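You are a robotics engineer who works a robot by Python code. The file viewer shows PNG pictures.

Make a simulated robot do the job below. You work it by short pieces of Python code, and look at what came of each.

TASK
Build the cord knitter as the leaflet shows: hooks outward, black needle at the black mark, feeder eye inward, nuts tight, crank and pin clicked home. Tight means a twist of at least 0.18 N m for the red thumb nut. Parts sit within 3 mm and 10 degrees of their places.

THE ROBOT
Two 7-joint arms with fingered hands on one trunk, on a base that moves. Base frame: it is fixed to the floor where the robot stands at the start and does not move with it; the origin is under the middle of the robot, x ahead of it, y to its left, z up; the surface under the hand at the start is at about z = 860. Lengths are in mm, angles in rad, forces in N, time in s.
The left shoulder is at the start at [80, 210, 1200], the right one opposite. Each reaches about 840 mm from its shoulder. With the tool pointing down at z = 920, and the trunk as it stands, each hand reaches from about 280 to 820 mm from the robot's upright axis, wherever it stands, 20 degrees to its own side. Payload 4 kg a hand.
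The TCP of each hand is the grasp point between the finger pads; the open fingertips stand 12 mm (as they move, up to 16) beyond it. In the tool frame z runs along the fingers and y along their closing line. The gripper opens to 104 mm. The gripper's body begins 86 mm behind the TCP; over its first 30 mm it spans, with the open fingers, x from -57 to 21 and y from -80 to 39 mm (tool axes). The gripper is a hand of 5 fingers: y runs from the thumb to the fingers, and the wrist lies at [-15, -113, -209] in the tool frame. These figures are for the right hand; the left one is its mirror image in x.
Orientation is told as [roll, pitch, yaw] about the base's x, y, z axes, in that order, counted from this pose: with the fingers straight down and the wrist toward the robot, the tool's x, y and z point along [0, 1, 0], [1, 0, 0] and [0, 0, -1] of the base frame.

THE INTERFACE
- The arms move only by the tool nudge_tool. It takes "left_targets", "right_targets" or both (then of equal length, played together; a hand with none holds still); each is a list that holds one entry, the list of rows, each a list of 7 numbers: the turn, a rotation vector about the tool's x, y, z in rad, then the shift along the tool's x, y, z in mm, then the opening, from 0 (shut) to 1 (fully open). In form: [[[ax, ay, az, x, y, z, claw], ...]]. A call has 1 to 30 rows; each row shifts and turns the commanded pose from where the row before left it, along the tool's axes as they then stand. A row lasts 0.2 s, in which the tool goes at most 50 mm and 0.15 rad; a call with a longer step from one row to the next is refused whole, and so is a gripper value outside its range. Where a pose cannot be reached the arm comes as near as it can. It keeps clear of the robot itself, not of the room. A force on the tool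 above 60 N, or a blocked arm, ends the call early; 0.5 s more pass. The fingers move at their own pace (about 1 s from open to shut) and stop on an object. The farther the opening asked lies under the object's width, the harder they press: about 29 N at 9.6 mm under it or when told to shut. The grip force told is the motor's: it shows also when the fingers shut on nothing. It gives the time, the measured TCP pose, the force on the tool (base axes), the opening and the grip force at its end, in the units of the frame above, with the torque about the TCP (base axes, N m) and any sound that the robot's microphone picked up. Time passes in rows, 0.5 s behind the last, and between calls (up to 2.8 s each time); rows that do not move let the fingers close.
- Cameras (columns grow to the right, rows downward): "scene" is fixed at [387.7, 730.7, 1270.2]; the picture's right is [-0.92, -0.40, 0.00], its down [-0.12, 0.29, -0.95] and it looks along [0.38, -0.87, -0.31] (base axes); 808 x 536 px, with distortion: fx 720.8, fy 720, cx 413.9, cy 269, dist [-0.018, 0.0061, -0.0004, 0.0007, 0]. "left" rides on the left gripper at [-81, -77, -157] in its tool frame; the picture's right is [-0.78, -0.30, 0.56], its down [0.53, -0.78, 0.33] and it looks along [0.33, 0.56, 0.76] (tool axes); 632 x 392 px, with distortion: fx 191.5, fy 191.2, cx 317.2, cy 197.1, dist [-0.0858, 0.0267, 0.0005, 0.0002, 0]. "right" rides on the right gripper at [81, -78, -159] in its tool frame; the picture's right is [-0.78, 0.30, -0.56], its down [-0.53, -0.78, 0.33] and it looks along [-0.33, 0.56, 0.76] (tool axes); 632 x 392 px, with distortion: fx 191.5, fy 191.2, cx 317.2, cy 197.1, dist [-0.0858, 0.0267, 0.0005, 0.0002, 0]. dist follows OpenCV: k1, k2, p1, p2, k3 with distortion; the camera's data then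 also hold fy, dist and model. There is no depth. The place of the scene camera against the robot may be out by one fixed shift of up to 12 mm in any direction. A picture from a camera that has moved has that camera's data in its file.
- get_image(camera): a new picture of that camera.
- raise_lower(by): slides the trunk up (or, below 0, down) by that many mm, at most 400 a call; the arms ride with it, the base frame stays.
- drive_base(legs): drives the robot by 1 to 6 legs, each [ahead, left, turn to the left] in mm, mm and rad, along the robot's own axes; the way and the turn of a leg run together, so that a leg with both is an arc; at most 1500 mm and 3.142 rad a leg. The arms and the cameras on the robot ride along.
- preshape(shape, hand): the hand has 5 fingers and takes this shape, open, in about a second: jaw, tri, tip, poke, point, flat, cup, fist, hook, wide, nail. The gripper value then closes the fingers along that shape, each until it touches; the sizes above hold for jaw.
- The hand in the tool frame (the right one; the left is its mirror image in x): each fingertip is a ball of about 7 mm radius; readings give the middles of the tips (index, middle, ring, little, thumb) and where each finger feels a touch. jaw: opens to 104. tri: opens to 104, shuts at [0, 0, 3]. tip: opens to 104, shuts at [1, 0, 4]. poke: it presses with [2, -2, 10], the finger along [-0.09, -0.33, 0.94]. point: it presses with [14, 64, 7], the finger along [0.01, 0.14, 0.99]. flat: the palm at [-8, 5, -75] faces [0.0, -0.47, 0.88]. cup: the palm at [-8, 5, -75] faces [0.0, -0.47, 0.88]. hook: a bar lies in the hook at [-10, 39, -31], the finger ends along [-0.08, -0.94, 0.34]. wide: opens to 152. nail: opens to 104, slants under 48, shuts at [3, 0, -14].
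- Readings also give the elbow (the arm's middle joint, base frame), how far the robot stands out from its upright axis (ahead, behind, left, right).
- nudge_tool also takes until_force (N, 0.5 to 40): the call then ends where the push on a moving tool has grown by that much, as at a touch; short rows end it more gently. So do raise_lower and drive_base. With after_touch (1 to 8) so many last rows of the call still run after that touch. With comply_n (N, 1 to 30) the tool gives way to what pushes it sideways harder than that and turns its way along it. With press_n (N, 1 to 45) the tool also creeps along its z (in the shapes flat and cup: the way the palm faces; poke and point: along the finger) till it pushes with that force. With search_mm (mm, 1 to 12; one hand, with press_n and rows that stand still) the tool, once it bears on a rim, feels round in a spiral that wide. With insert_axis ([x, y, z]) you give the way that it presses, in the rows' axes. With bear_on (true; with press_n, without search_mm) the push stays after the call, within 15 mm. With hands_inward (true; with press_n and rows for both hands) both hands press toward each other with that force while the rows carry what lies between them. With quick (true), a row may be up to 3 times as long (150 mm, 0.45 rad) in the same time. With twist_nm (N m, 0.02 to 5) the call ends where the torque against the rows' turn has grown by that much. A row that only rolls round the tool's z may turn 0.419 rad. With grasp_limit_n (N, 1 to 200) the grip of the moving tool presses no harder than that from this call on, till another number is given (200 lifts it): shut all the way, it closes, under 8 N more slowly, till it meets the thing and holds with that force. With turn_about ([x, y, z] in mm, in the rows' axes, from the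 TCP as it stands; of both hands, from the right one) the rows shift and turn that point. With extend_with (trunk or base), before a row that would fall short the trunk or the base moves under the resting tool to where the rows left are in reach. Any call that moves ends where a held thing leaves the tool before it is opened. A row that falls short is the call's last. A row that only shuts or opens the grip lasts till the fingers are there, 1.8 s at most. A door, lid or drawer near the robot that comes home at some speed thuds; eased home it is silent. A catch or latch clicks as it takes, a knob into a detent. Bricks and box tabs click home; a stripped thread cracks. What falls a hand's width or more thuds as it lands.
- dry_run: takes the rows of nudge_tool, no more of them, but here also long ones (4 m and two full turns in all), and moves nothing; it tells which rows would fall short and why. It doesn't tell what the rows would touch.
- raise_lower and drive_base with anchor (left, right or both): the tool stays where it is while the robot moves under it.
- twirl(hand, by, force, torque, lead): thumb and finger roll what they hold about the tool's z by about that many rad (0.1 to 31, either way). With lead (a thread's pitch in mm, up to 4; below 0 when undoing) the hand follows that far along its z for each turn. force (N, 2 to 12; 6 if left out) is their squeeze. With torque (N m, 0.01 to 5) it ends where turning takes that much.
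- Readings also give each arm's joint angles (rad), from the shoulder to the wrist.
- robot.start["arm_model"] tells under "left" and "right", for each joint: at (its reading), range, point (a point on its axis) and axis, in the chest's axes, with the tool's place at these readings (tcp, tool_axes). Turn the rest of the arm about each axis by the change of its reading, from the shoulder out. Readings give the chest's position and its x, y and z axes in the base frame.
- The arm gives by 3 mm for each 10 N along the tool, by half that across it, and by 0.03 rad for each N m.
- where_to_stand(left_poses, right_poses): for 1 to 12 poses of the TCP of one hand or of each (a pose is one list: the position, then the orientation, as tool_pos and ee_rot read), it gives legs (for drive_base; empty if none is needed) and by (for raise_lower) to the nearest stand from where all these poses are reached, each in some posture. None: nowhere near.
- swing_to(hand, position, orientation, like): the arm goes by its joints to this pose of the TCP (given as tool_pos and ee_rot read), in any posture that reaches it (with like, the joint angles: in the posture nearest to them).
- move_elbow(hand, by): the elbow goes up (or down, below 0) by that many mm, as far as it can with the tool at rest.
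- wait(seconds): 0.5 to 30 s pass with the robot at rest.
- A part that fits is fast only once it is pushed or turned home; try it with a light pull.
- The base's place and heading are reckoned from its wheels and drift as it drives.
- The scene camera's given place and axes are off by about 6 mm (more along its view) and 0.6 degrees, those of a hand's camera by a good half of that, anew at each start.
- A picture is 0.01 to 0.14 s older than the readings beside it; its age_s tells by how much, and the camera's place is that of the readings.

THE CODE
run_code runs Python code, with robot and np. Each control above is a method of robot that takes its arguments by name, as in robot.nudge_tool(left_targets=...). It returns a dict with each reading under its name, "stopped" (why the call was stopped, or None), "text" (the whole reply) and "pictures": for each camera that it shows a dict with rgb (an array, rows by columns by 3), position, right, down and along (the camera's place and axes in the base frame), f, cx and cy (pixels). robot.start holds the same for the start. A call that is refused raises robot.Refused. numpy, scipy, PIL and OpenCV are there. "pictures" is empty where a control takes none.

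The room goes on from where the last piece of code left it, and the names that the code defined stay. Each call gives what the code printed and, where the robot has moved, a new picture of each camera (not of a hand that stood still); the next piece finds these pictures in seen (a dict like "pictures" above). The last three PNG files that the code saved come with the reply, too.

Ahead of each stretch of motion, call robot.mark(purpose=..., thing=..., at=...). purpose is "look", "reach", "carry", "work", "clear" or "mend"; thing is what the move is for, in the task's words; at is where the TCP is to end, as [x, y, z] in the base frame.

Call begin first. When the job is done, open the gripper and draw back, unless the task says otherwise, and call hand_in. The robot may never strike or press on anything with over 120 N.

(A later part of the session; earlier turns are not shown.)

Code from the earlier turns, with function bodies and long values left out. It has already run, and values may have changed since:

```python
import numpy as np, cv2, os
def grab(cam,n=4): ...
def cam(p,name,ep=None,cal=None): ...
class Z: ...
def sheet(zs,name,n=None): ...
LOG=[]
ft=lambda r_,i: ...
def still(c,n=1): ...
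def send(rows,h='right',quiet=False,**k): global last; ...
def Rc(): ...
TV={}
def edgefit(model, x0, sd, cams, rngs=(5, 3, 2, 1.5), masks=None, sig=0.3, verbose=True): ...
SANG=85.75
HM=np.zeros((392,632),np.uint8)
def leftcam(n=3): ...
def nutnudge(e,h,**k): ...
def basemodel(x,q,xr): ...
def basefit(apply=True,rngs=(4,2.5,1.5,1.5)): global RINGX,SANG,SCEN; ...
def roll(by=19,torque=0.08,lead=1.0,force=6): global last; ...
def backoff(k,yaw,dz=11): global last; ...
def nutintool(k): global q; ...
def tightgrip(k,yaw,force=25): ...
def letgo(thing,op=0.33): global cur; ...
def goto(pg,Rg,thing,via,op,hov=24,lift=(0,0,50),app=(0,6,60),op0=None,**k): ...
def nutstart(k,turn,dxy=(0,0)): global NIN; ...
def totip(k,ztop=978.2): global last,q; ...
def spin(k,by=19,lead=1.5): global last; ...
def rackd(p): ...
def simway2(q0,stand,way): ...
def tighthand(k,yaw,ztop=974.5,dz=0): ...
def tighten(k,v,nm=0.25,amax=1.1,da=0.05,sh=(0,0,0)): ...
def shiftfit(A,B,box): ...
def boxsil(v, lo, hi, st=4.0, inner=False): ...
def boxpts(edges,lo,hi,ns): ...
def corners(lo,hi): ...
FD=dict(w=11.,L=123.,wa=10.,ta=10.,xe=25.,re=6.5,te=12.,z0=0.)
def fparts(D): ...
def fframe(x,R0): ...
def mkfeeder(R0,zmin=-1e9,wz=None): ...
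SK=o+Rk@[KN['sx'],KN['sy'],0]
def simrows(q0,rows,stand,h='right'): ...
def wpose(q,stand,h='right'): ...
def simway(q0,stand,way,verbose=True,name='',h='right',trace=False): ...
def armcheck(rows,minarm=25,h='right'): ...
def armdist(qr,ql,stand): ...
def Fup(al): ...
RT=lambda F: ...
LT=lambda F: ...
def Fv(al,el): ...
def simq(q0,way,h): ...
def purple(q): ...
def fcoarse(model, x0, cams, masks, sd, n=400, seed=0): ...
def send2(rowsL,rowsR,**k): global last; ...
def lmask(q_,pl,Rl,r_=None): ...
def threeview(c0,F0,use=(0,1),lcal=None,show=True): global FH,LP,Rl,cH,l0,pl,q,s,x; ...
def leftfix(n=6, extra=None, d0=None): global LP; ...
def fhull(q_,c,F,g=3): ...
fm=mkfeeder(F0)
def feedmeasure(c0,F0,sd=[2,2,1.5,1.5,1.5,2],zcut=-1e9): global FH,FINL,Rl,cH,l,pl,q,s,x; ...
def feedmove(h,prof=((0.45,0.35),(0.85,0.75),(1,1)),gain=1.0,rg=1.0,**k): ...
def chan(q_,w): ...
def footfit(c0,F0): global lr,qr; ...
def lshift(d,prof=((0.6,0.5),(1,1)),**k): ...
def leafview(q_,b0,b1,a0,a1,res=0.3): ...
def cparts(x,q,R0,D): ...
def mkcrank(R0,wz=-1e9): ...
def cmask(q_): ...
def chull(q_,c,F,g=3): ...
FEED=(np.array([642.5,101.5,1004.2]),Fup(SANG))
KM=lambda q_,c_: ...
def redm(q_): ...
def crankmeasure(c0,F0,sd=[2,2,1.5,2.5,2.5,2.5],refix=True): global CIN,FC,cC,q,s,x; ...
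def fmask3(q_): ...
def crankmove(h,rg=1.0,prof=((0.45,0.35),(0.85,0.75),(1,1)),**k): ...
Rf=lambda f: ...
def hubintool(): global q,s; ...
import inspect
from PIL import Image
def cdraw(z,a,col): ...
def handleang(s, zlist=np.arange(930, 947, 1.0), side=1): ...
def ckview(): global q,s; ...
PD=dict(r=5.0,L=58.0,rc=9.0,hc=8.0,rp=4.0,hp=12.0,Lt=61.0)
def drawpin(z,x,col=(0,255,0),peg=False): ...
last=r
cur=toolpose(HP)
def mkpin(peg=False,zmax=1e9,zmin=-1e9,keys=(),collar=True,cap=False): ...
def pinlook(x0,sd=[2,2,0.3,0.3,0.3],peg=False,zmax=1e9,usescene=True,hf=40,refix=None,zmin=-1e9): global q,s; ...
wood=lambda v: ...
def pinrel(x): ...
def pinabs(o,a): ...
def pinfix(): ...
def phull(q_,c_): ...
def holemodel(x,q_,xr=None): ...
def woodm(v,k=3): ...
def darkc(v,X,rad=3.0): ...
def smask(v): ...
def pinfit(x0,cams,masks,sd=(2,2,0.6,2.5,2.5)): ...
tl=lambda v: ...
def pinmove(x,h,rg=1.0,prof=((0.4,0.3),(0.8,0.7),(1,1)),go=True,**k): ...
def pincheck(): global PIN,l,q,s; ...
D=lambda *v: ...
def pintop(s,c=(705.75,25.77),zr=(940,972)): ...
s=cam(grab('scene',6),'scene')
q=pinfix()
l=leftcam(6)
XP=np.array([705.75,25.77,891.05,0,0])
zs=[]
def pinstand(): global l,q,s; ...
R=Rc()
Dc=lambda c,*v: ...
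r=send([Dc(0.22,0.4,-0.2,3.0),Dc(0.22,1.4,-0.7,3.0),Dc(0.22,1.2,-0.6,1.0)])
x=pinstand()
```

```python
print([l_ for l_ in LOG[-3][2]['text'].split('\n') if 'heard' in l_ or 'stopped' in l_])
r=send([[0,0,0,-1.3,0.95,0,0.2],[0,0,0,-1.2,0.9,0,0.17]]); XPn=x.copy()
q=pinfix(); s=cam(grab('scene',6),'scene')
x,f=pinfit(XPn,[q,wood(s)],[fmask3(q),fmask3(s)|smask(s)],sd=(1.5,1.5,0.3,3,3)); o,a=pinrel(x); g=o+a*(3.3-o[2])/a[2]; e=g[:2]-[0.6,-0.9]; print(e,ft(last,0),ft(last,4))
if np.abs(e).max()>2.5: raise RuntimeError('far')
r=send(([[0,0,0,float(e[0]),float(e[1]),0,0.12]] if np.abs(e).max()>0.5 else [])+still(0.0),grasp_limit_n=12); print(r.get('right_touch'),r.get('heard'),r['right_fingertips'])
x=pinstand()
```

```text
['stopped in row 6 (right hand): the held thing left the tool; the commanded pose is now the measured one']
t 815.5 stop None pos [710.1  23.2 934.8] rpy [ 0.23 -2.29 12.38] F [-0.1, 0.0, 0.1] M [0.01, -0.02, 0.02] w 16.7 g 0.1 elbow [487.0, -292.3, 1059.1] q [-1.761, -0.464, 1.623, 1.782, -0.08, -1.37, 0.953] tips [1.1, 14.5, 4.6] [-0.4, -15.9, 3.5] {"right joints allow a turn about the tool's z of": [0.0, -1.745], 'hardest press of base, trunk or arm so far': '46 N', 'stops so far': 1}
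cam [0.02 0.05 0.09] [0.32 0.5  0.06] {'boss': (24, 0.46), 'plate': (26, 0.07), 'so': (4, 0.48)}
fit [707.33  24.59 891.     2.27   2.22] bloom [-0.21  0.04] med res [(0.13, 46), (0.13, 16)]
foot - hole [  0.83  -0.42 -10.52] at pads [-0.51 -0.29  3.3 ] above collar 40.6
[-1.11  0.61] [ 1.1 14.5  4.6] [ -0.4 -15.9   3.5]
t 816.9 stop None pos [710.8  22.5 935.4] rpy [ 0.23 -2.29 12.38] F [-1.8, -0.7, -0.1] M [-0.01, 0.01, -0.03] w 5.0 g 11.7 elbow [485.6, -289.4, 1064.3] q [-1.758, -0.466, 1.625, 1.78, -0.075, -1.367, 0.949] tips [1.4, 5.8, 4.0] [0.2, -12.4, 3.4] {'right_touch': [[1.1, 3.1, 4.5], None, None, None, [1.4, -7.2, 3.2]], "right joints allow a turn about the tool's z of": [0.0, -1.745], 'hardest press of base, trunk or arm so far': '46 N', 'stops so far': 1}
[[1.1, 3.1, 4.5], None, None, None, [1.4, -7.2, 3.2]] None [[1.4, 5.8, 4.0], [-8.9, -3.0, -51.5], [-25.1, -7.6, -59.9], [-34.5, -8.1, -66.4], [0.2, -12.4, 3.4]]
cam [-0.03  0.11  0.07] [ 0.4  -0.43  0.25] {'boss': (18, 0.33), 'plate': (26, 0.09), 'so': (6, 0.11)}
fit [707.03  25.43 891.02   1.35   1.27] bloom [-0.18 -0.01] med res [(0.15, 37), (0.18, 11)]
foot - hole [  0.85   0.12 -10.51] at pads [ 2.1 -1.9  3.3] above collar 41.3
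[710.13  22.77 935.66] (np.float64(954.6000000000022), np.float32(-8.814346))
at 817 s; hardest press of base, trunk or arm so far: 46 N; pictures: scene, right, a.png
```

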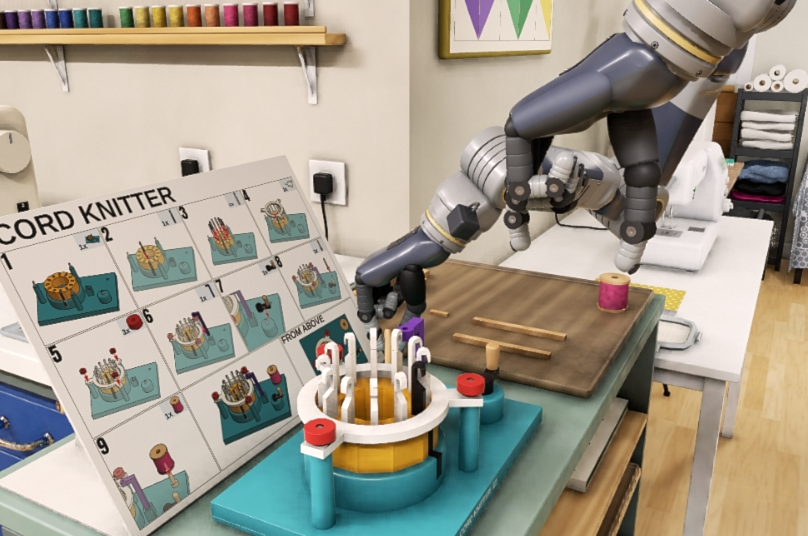

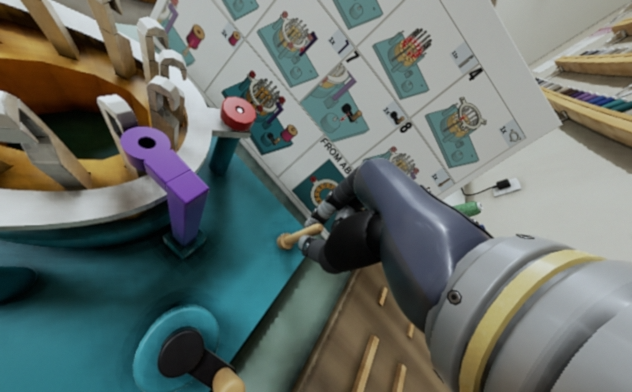

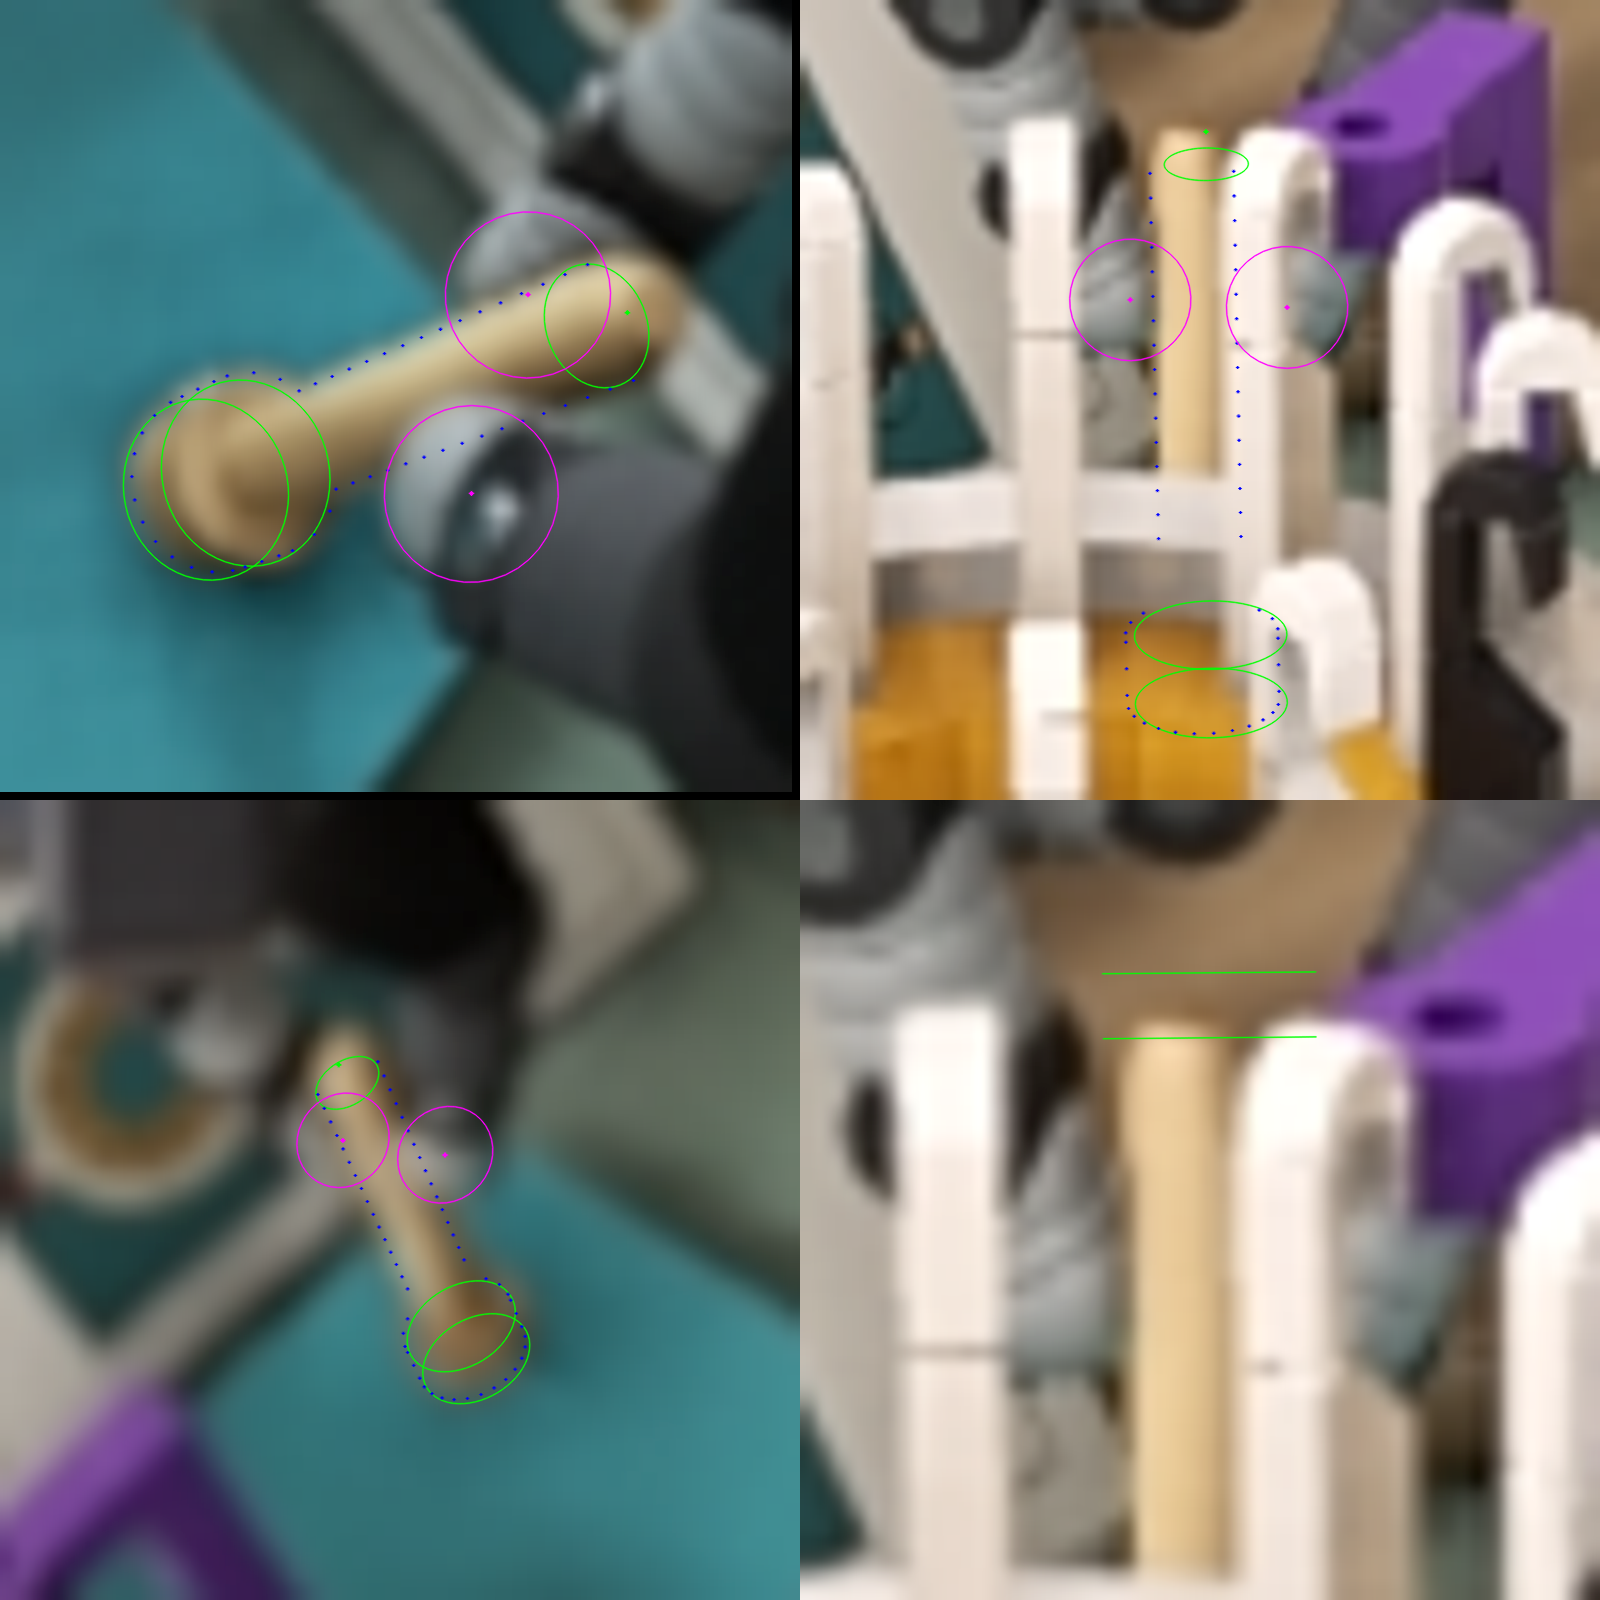

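```python
robot.mark(purpose='work',thing='pin',at=[707,24.5,931])
R=Rc(); r=send([D(-1.4,0.7,-0.5)]*2+[D(0,0,-1.5)]*5,until_force=13); print(r.get('right_touch'),r.get('heard'),r['right_fingertips'])
x=pinstand()
```

```text
t 818.8 stop None pos [708.2  22.2 932.3] rpy [ 0.34 -2.81 12.32] F [1.1, 0.1, 10.3] M [0.03, 0.01, -0.04] w 5.5 g 12.6 elbow [483.3, -291.8, 1061.5] q [-1.737, -0.452, 1.602, 1.78, -0.096, -1.351, 0.953] tips [1.4, 5.8, 4.0] [0.2, -12.4, 3.4] {'right_touch': [[2.2, 3.4, 3.4], None, None, None, [1.0, -6.7, 2.9]], "right joints allow a turn about the tool's z of": [0.175, -1.92], 'hardest press of base, trunk or arm so far': '46 N', 'stops so far': 1}
[[2.2, 3.4, 3.4], None, None, None, [1.0, -6.7, 2.9]] None [[1.4, 5.8, 4.0], [-7.9, -2.6, -58.9], [-24.9, -3.3, -65.1], [-36.9, -5.9, -70.0], [0.2, -12.4, 3.4]]
cam [-0.02  0.01  0.02] [-0.26 -0.11 -0.19] {'boss': (18, 0.33), 'plate': (26, 0.07), 'so': (3, 0.19)}
fit [705.58  26.04 891.12   0.04   0.05] bloom [0.24 0.13] med res [(0.24, 40), (0.3, 9)]
foot - hole [ -0.19   0.28 -10.43] at pads [ 3.84 -1.12  3.3 ] above collar 38.2
[707.36  22.46 932.64] (np.float64(952.6000000000017), np.float32(-14.736038))
at 819 s; hardest press of base, trunk or arm so far: 46 N; pictures: scene, a.png
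```

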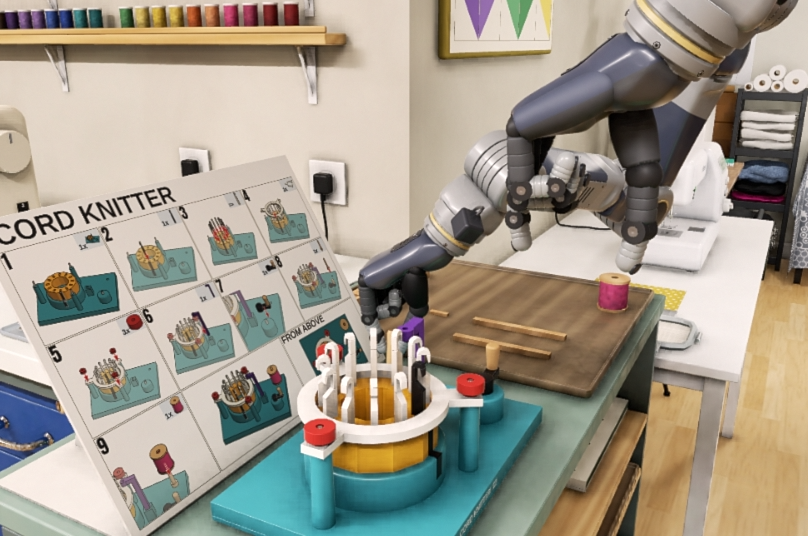

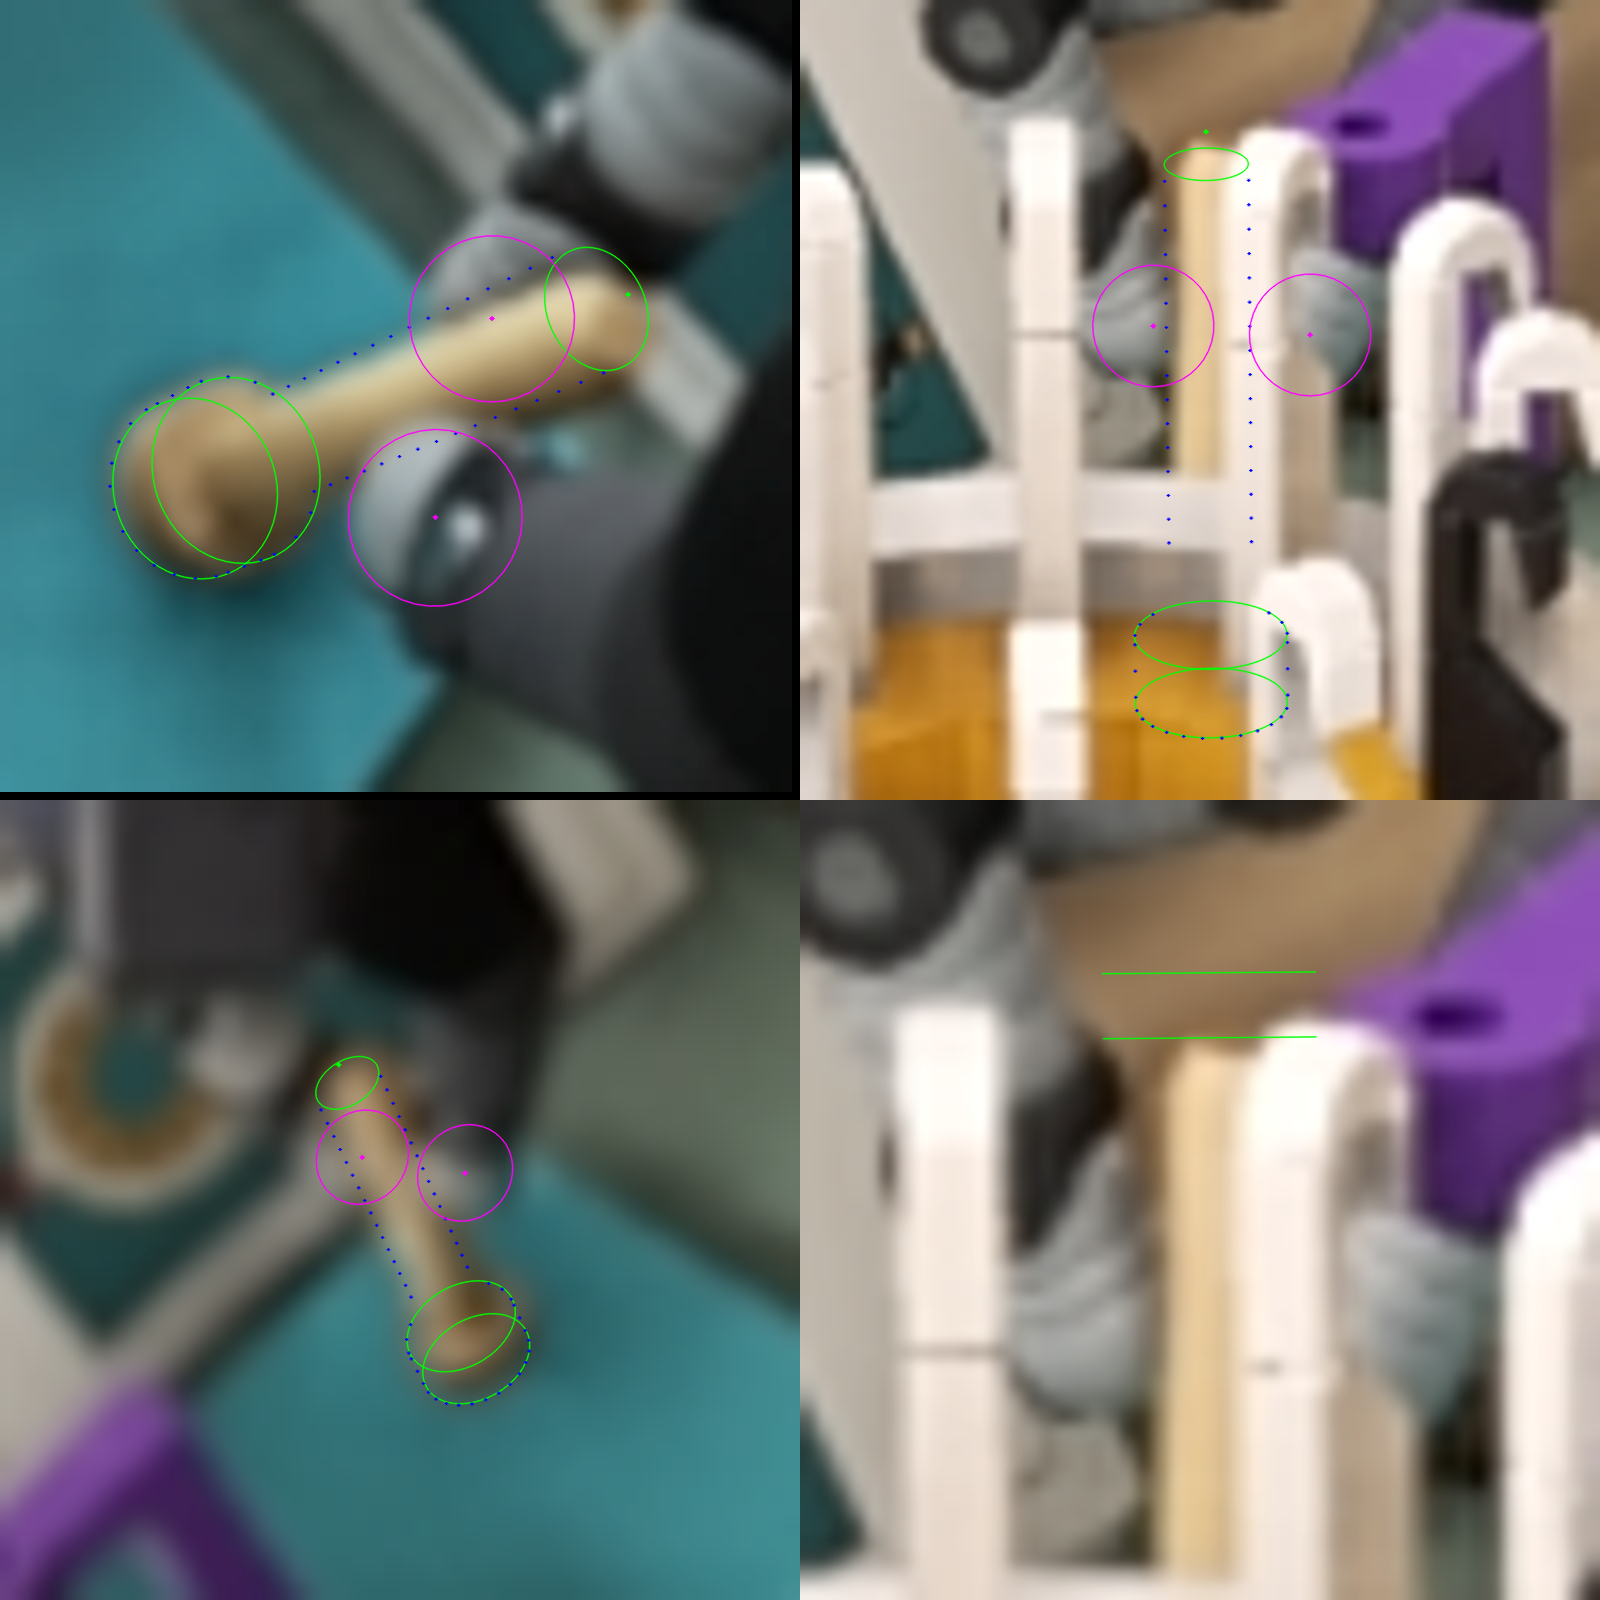

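```python
robot.mark(purpose='clear',thing='pin',at=[707,24.5,938])
R=Rc(); r=send([Dc(0.22,0,0.3,2.5),Dc(0.22,0,0.7,3.5),Dc(0.22,0,0.8,2.5),Dc(0.22,0,0,0)]); print(r.get('right_touch'),r.get('heard'),r['right_fingertips'])
x=pinstand()
```

```text
t 820.1 stop None pos [707.9  26.2 935.5] rpy [ 0.29 -2.35 12.2 ] F [-0.8, -0.1, 0.0] M [0.02, 0.01, -0.01] w 25.3 g 0.1 elbow [489.9, -287.3, 1059.0] q [-1.773, -0.463, 1.627, 1.78, -0.084, -1.374, 0.96] tips [0.0, 18.4, 4.0] [0.8, -20.3, 3.2] {"right joints allow a turn about the tool's z of": [0.0, -1.745], 'hardest press of base, trunk or arm so far': '46 N', 'stops so far': 1}
None None [[0.0, 18.4, 4.0], [-9.0, -3.6, -46.7], [-24.5, -4.8, -56.3], [-36.0, -7.9, -61.7], [0.8, -20.3, 3.2]]
cam [-0.03 -0.03  0.07] [-0.36  0.61 -0.65] {'boss': (19, 0.25), 'plate': (26, 0.08), 'so': (4, 1.18)}
fit [706.33  26.23 891.    -3.94  -2.62] bloom [-0.34 -0.  ] med res [(0.1, 52), (0.12, 16)]
foot - hole [  1.46  -0.86 -10.49] at pads [ 3.48 -2.4   3.3 ] above collar 41.1
[707.4   26.12 935.34] (np.float64(952.3000000000017), np.float32(-15.487778))
at 820 s; hardest press of base, trunk or arm so far: 46 N; pictures: scene, right, a.png
```

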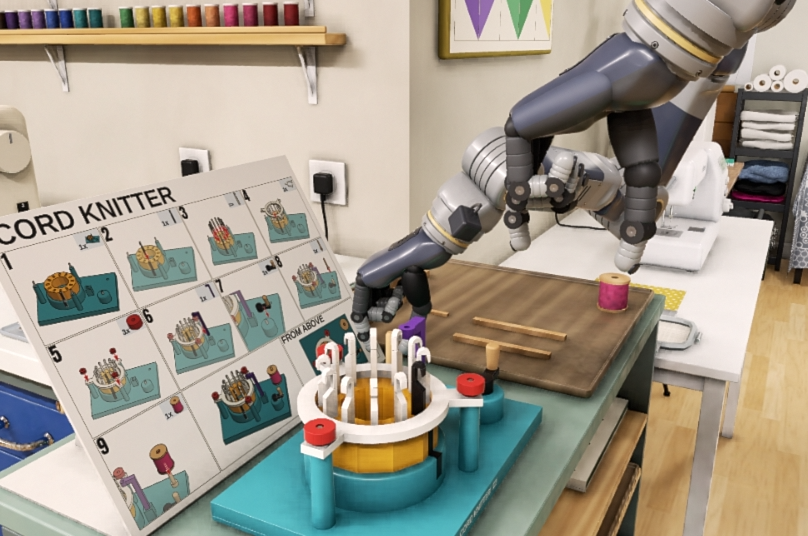

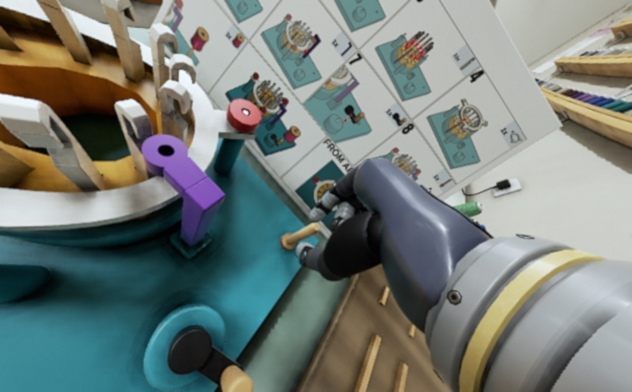

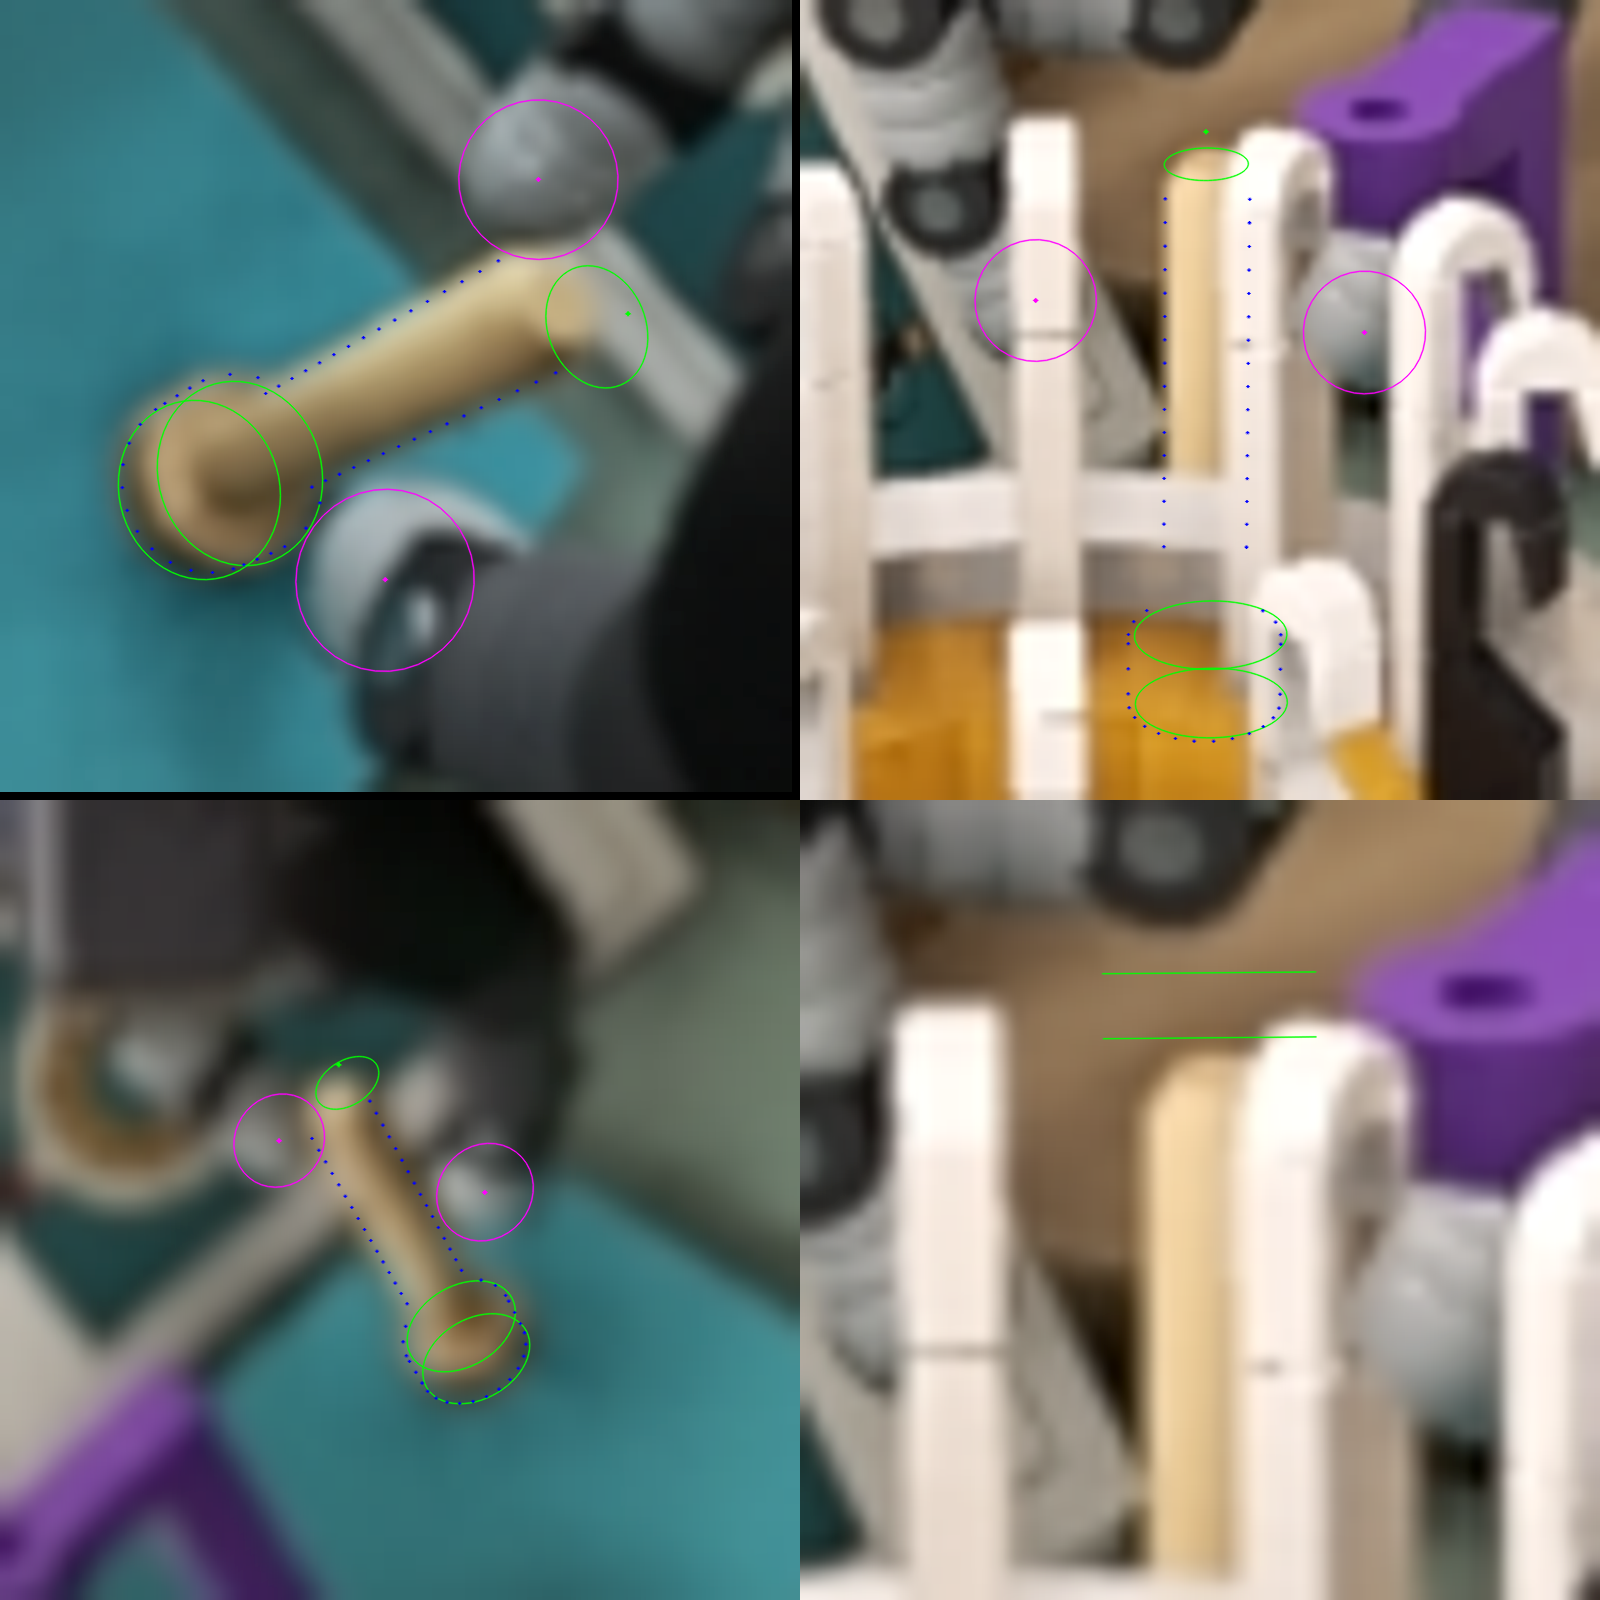

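```python
basefit(apply=False)
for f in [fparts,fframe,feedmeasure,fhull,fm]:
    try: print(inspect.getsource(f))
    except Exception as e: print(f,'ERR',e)
print(FEED); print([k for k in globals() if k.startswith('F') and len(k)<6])
Image.fromarray(q['rgb']).resize((1896,1176),Image.LANCZOS).save('b.png')
sheet([Z(v,np.array([650,130,950.]),(95,100),5,1.0) for v in (TV['pinup'][1],s)],'a.png')
```

```text
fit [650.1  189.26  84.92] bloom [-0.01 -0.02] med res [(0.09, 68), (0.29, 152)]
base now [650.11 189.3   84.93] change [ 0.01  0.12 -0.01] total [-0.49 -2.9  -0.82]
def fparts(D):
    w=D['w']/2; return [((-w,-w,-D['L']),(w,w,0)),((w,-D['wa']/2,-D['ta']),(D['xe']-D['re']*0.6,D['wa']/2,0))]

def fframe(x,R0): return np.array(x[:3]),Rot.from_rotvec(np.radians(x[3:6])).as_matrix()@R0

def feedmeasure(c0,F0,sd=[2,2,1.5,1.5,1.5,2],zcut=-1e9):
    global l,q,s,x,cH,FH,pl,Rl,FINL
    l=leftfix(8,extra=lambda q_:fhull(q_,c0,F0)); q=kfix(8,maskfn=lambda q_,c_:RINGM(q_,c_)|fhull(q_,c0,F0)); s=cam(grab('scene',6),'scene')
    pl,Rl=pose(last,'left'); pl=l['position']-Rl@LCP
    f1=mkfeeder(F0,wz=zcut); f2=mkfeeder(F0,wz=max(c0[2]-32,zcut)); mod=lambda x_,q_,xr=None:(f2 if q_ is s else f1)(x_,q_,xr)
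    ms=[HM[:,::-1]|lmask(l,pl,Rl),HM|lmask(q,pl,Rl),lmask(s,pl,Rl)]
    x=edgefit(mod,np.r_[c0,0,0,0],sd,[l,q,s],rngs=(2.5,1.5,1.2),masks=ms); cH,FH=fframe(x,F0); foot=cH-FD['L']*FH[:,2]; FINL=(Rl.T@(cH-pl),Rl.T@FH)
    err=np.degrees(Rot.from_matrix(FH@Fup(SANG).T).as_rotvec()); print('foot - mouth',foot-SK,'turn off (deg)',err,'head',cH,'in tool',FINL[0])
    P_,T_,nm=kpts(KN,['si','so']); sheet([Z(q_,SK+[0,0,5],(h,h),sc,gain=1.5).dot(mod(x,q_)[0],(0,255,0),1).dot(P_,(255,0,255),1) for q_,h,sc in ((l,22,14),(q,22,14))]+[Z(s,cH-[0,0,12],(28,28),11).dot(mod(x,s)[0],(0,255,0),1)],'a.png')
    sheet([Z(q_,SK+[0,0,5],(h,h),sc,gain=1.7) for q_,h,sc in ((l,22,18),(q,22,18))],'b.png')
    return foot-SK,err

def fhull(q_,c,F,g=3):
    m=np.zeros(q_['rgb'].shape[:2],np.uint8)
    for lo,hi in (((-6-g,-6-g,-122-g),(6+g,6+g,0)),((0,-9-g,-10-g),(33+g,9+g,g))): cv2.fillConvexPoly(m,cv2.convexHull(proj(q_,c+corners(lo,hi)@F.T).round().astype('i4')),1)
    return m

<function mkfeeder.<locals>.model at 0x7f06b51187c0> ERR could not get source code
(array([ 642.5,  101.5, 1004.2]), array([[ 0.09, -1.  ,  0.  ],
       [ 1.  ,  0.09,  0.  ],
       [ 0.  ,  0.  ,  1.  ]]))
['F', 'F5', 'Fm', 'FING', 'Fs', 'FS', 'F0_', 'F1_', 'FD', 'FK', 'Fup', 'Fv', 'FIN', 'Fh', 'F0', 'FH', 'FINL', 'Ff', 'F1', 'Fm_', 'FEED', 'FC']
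at 820 s; hardest press of base, trunk or arm so far: 46 N; pictures: b.png, a.png
```

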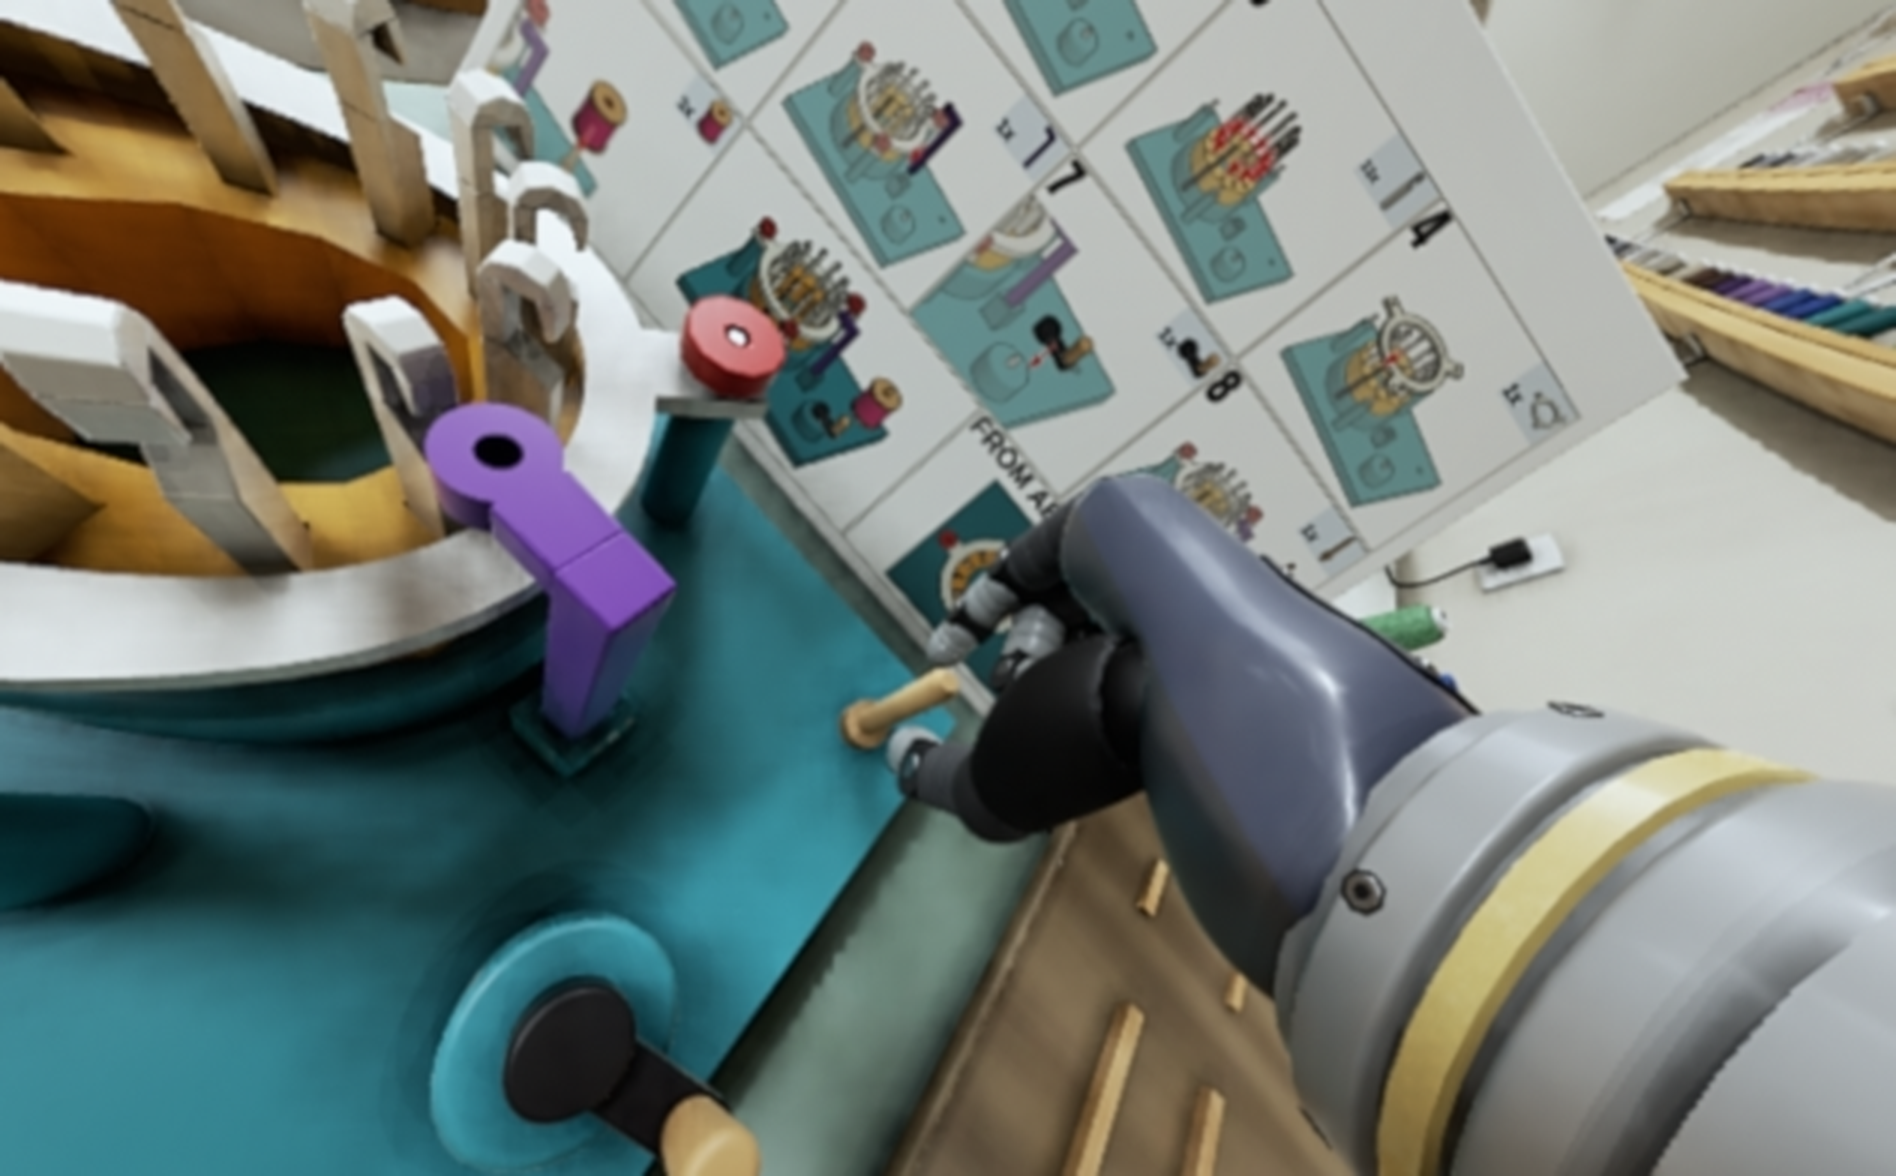

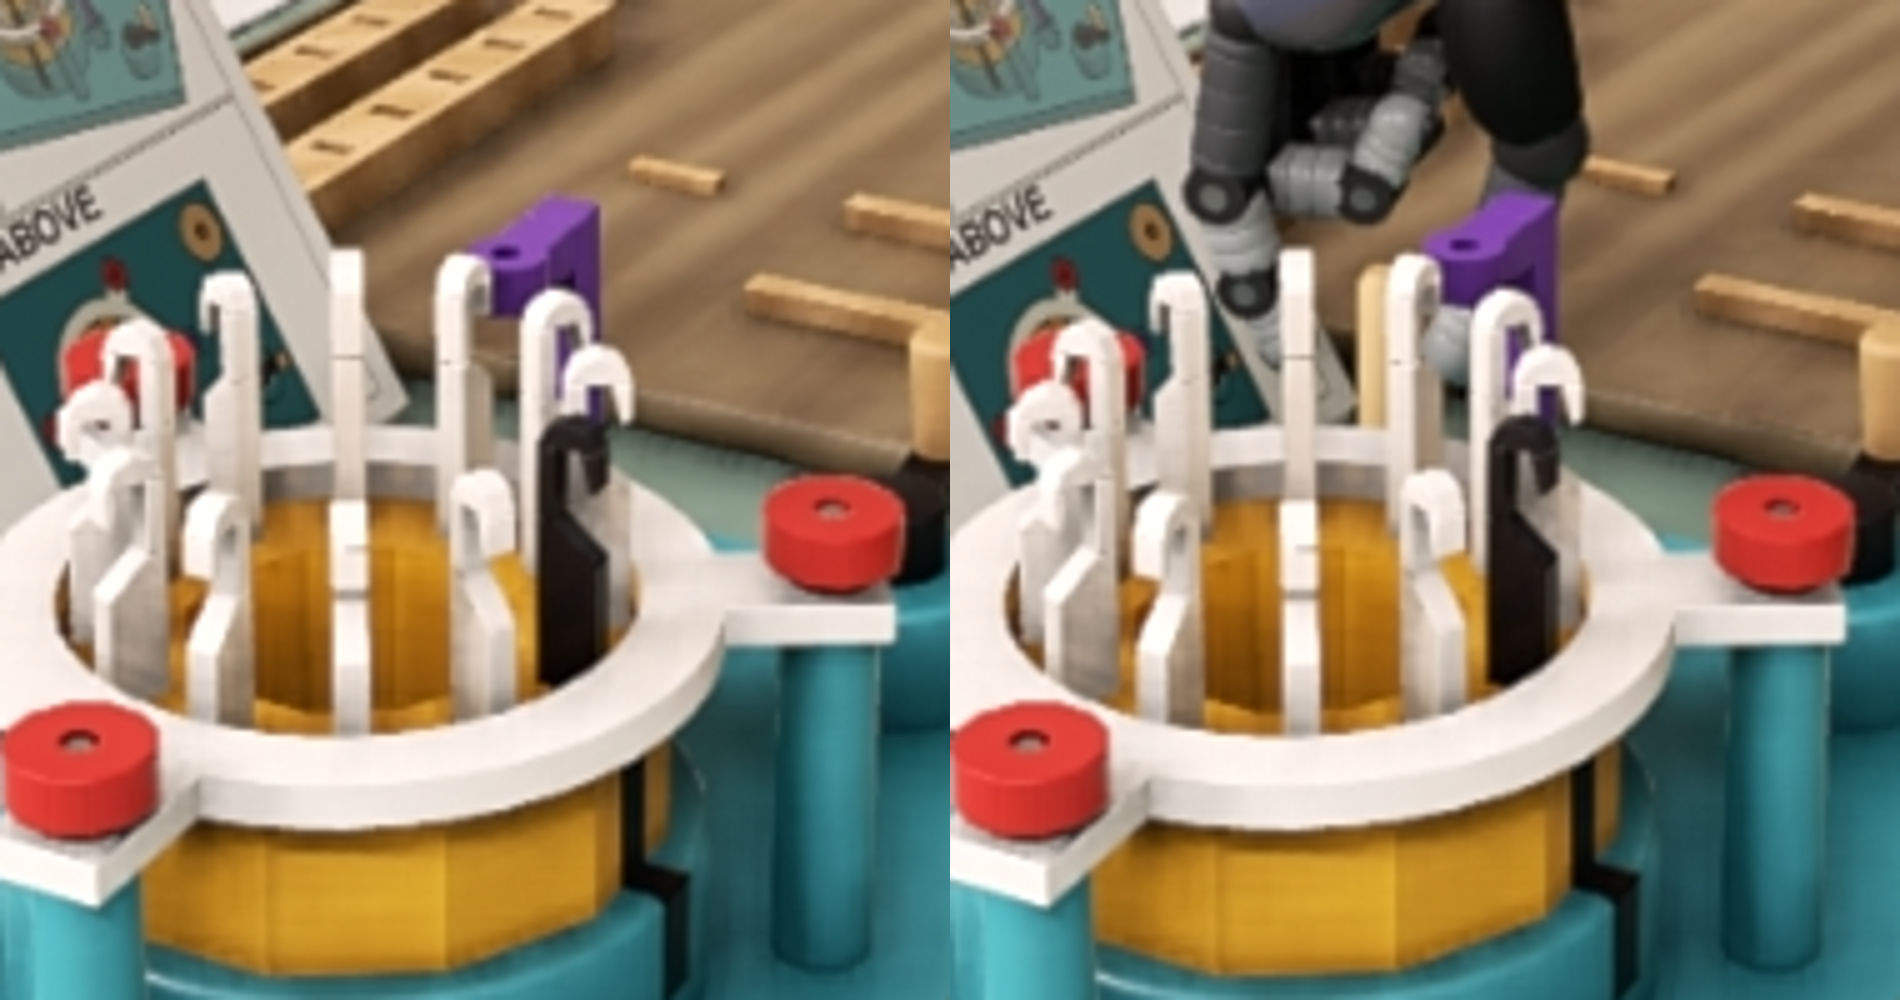

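```python
print(FD,SK,SANG)
c0,F0=FEED; F0=Fup(SANG); cN=np.r_[SK[:2],c0[2]]
def feedfit(cams,masks,x0=None):
    f1=mkfeeder(F0,wz=915); f2=mkfeeder(F0,wz=c0[2]-16); mod=lambda x_,q_,xr=None:(f2 if q_['rgb'].shape[0]>400 else f1)(x_,q_,xr)
    x=edgefit(mod,np.r_[c0,0,0,0] if x0 is None else x0,[2,2,1.0,1.5,1.5,2],cams,rngs=(3.5,2.5,1.5,1.2),masks=masks); c,F=fframe(x,F0)
    print('head off',c-cN,'foot off',c-FD['L']*F[:,2]-np.r_[SK[:2],c0[2]-FD['L']],'eye off',c+F@[FD['xe'],0,0]-(cN+F0@[FD['xe'],0,0]),'turn',x[3:]); return x,mod
def whitem(v): return cv2.dilate((v['rgb'].min(2)>190).astype('u1'),np.ones((3,3),'u1'))
xf,mod=feedfit([q,s],[HM,whitem(s)])
sheet([Z(v,c0+[0,10,-25],(h,h),sc,1.2).dot(mod(xf,v)[0],(0,255,0),1) for v,h,sc in((q,80,5),(s,33,12))],'a.png')
```

```text
{'w': 11.71891578158342, 'L': 121.77062840288664, 'wa': 11.7, 'ta': 9.5, 'xe': 23.801087206088244, 're': 8.861400598420426, 'te': 9.8, 'z0': 0.2} [642.43 101.57 910.11] 84.9383821368368
fit [ 641.88  101.42 1004.72   -1.15    1.41   -1.36] bloom [0.01 0.1 ] med res [(0.18, 49), (0.19, 20)]
head off [-0.56 -0.15  0.52] foot off [-3.59 -2.55  0.58] eye off [-0.   -0.22 -0.02] turn [-1.15  1.41 -1.36]
at 820 s; hardest press of base, trunk or arm so far: 46 N; pictures: a.png
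```

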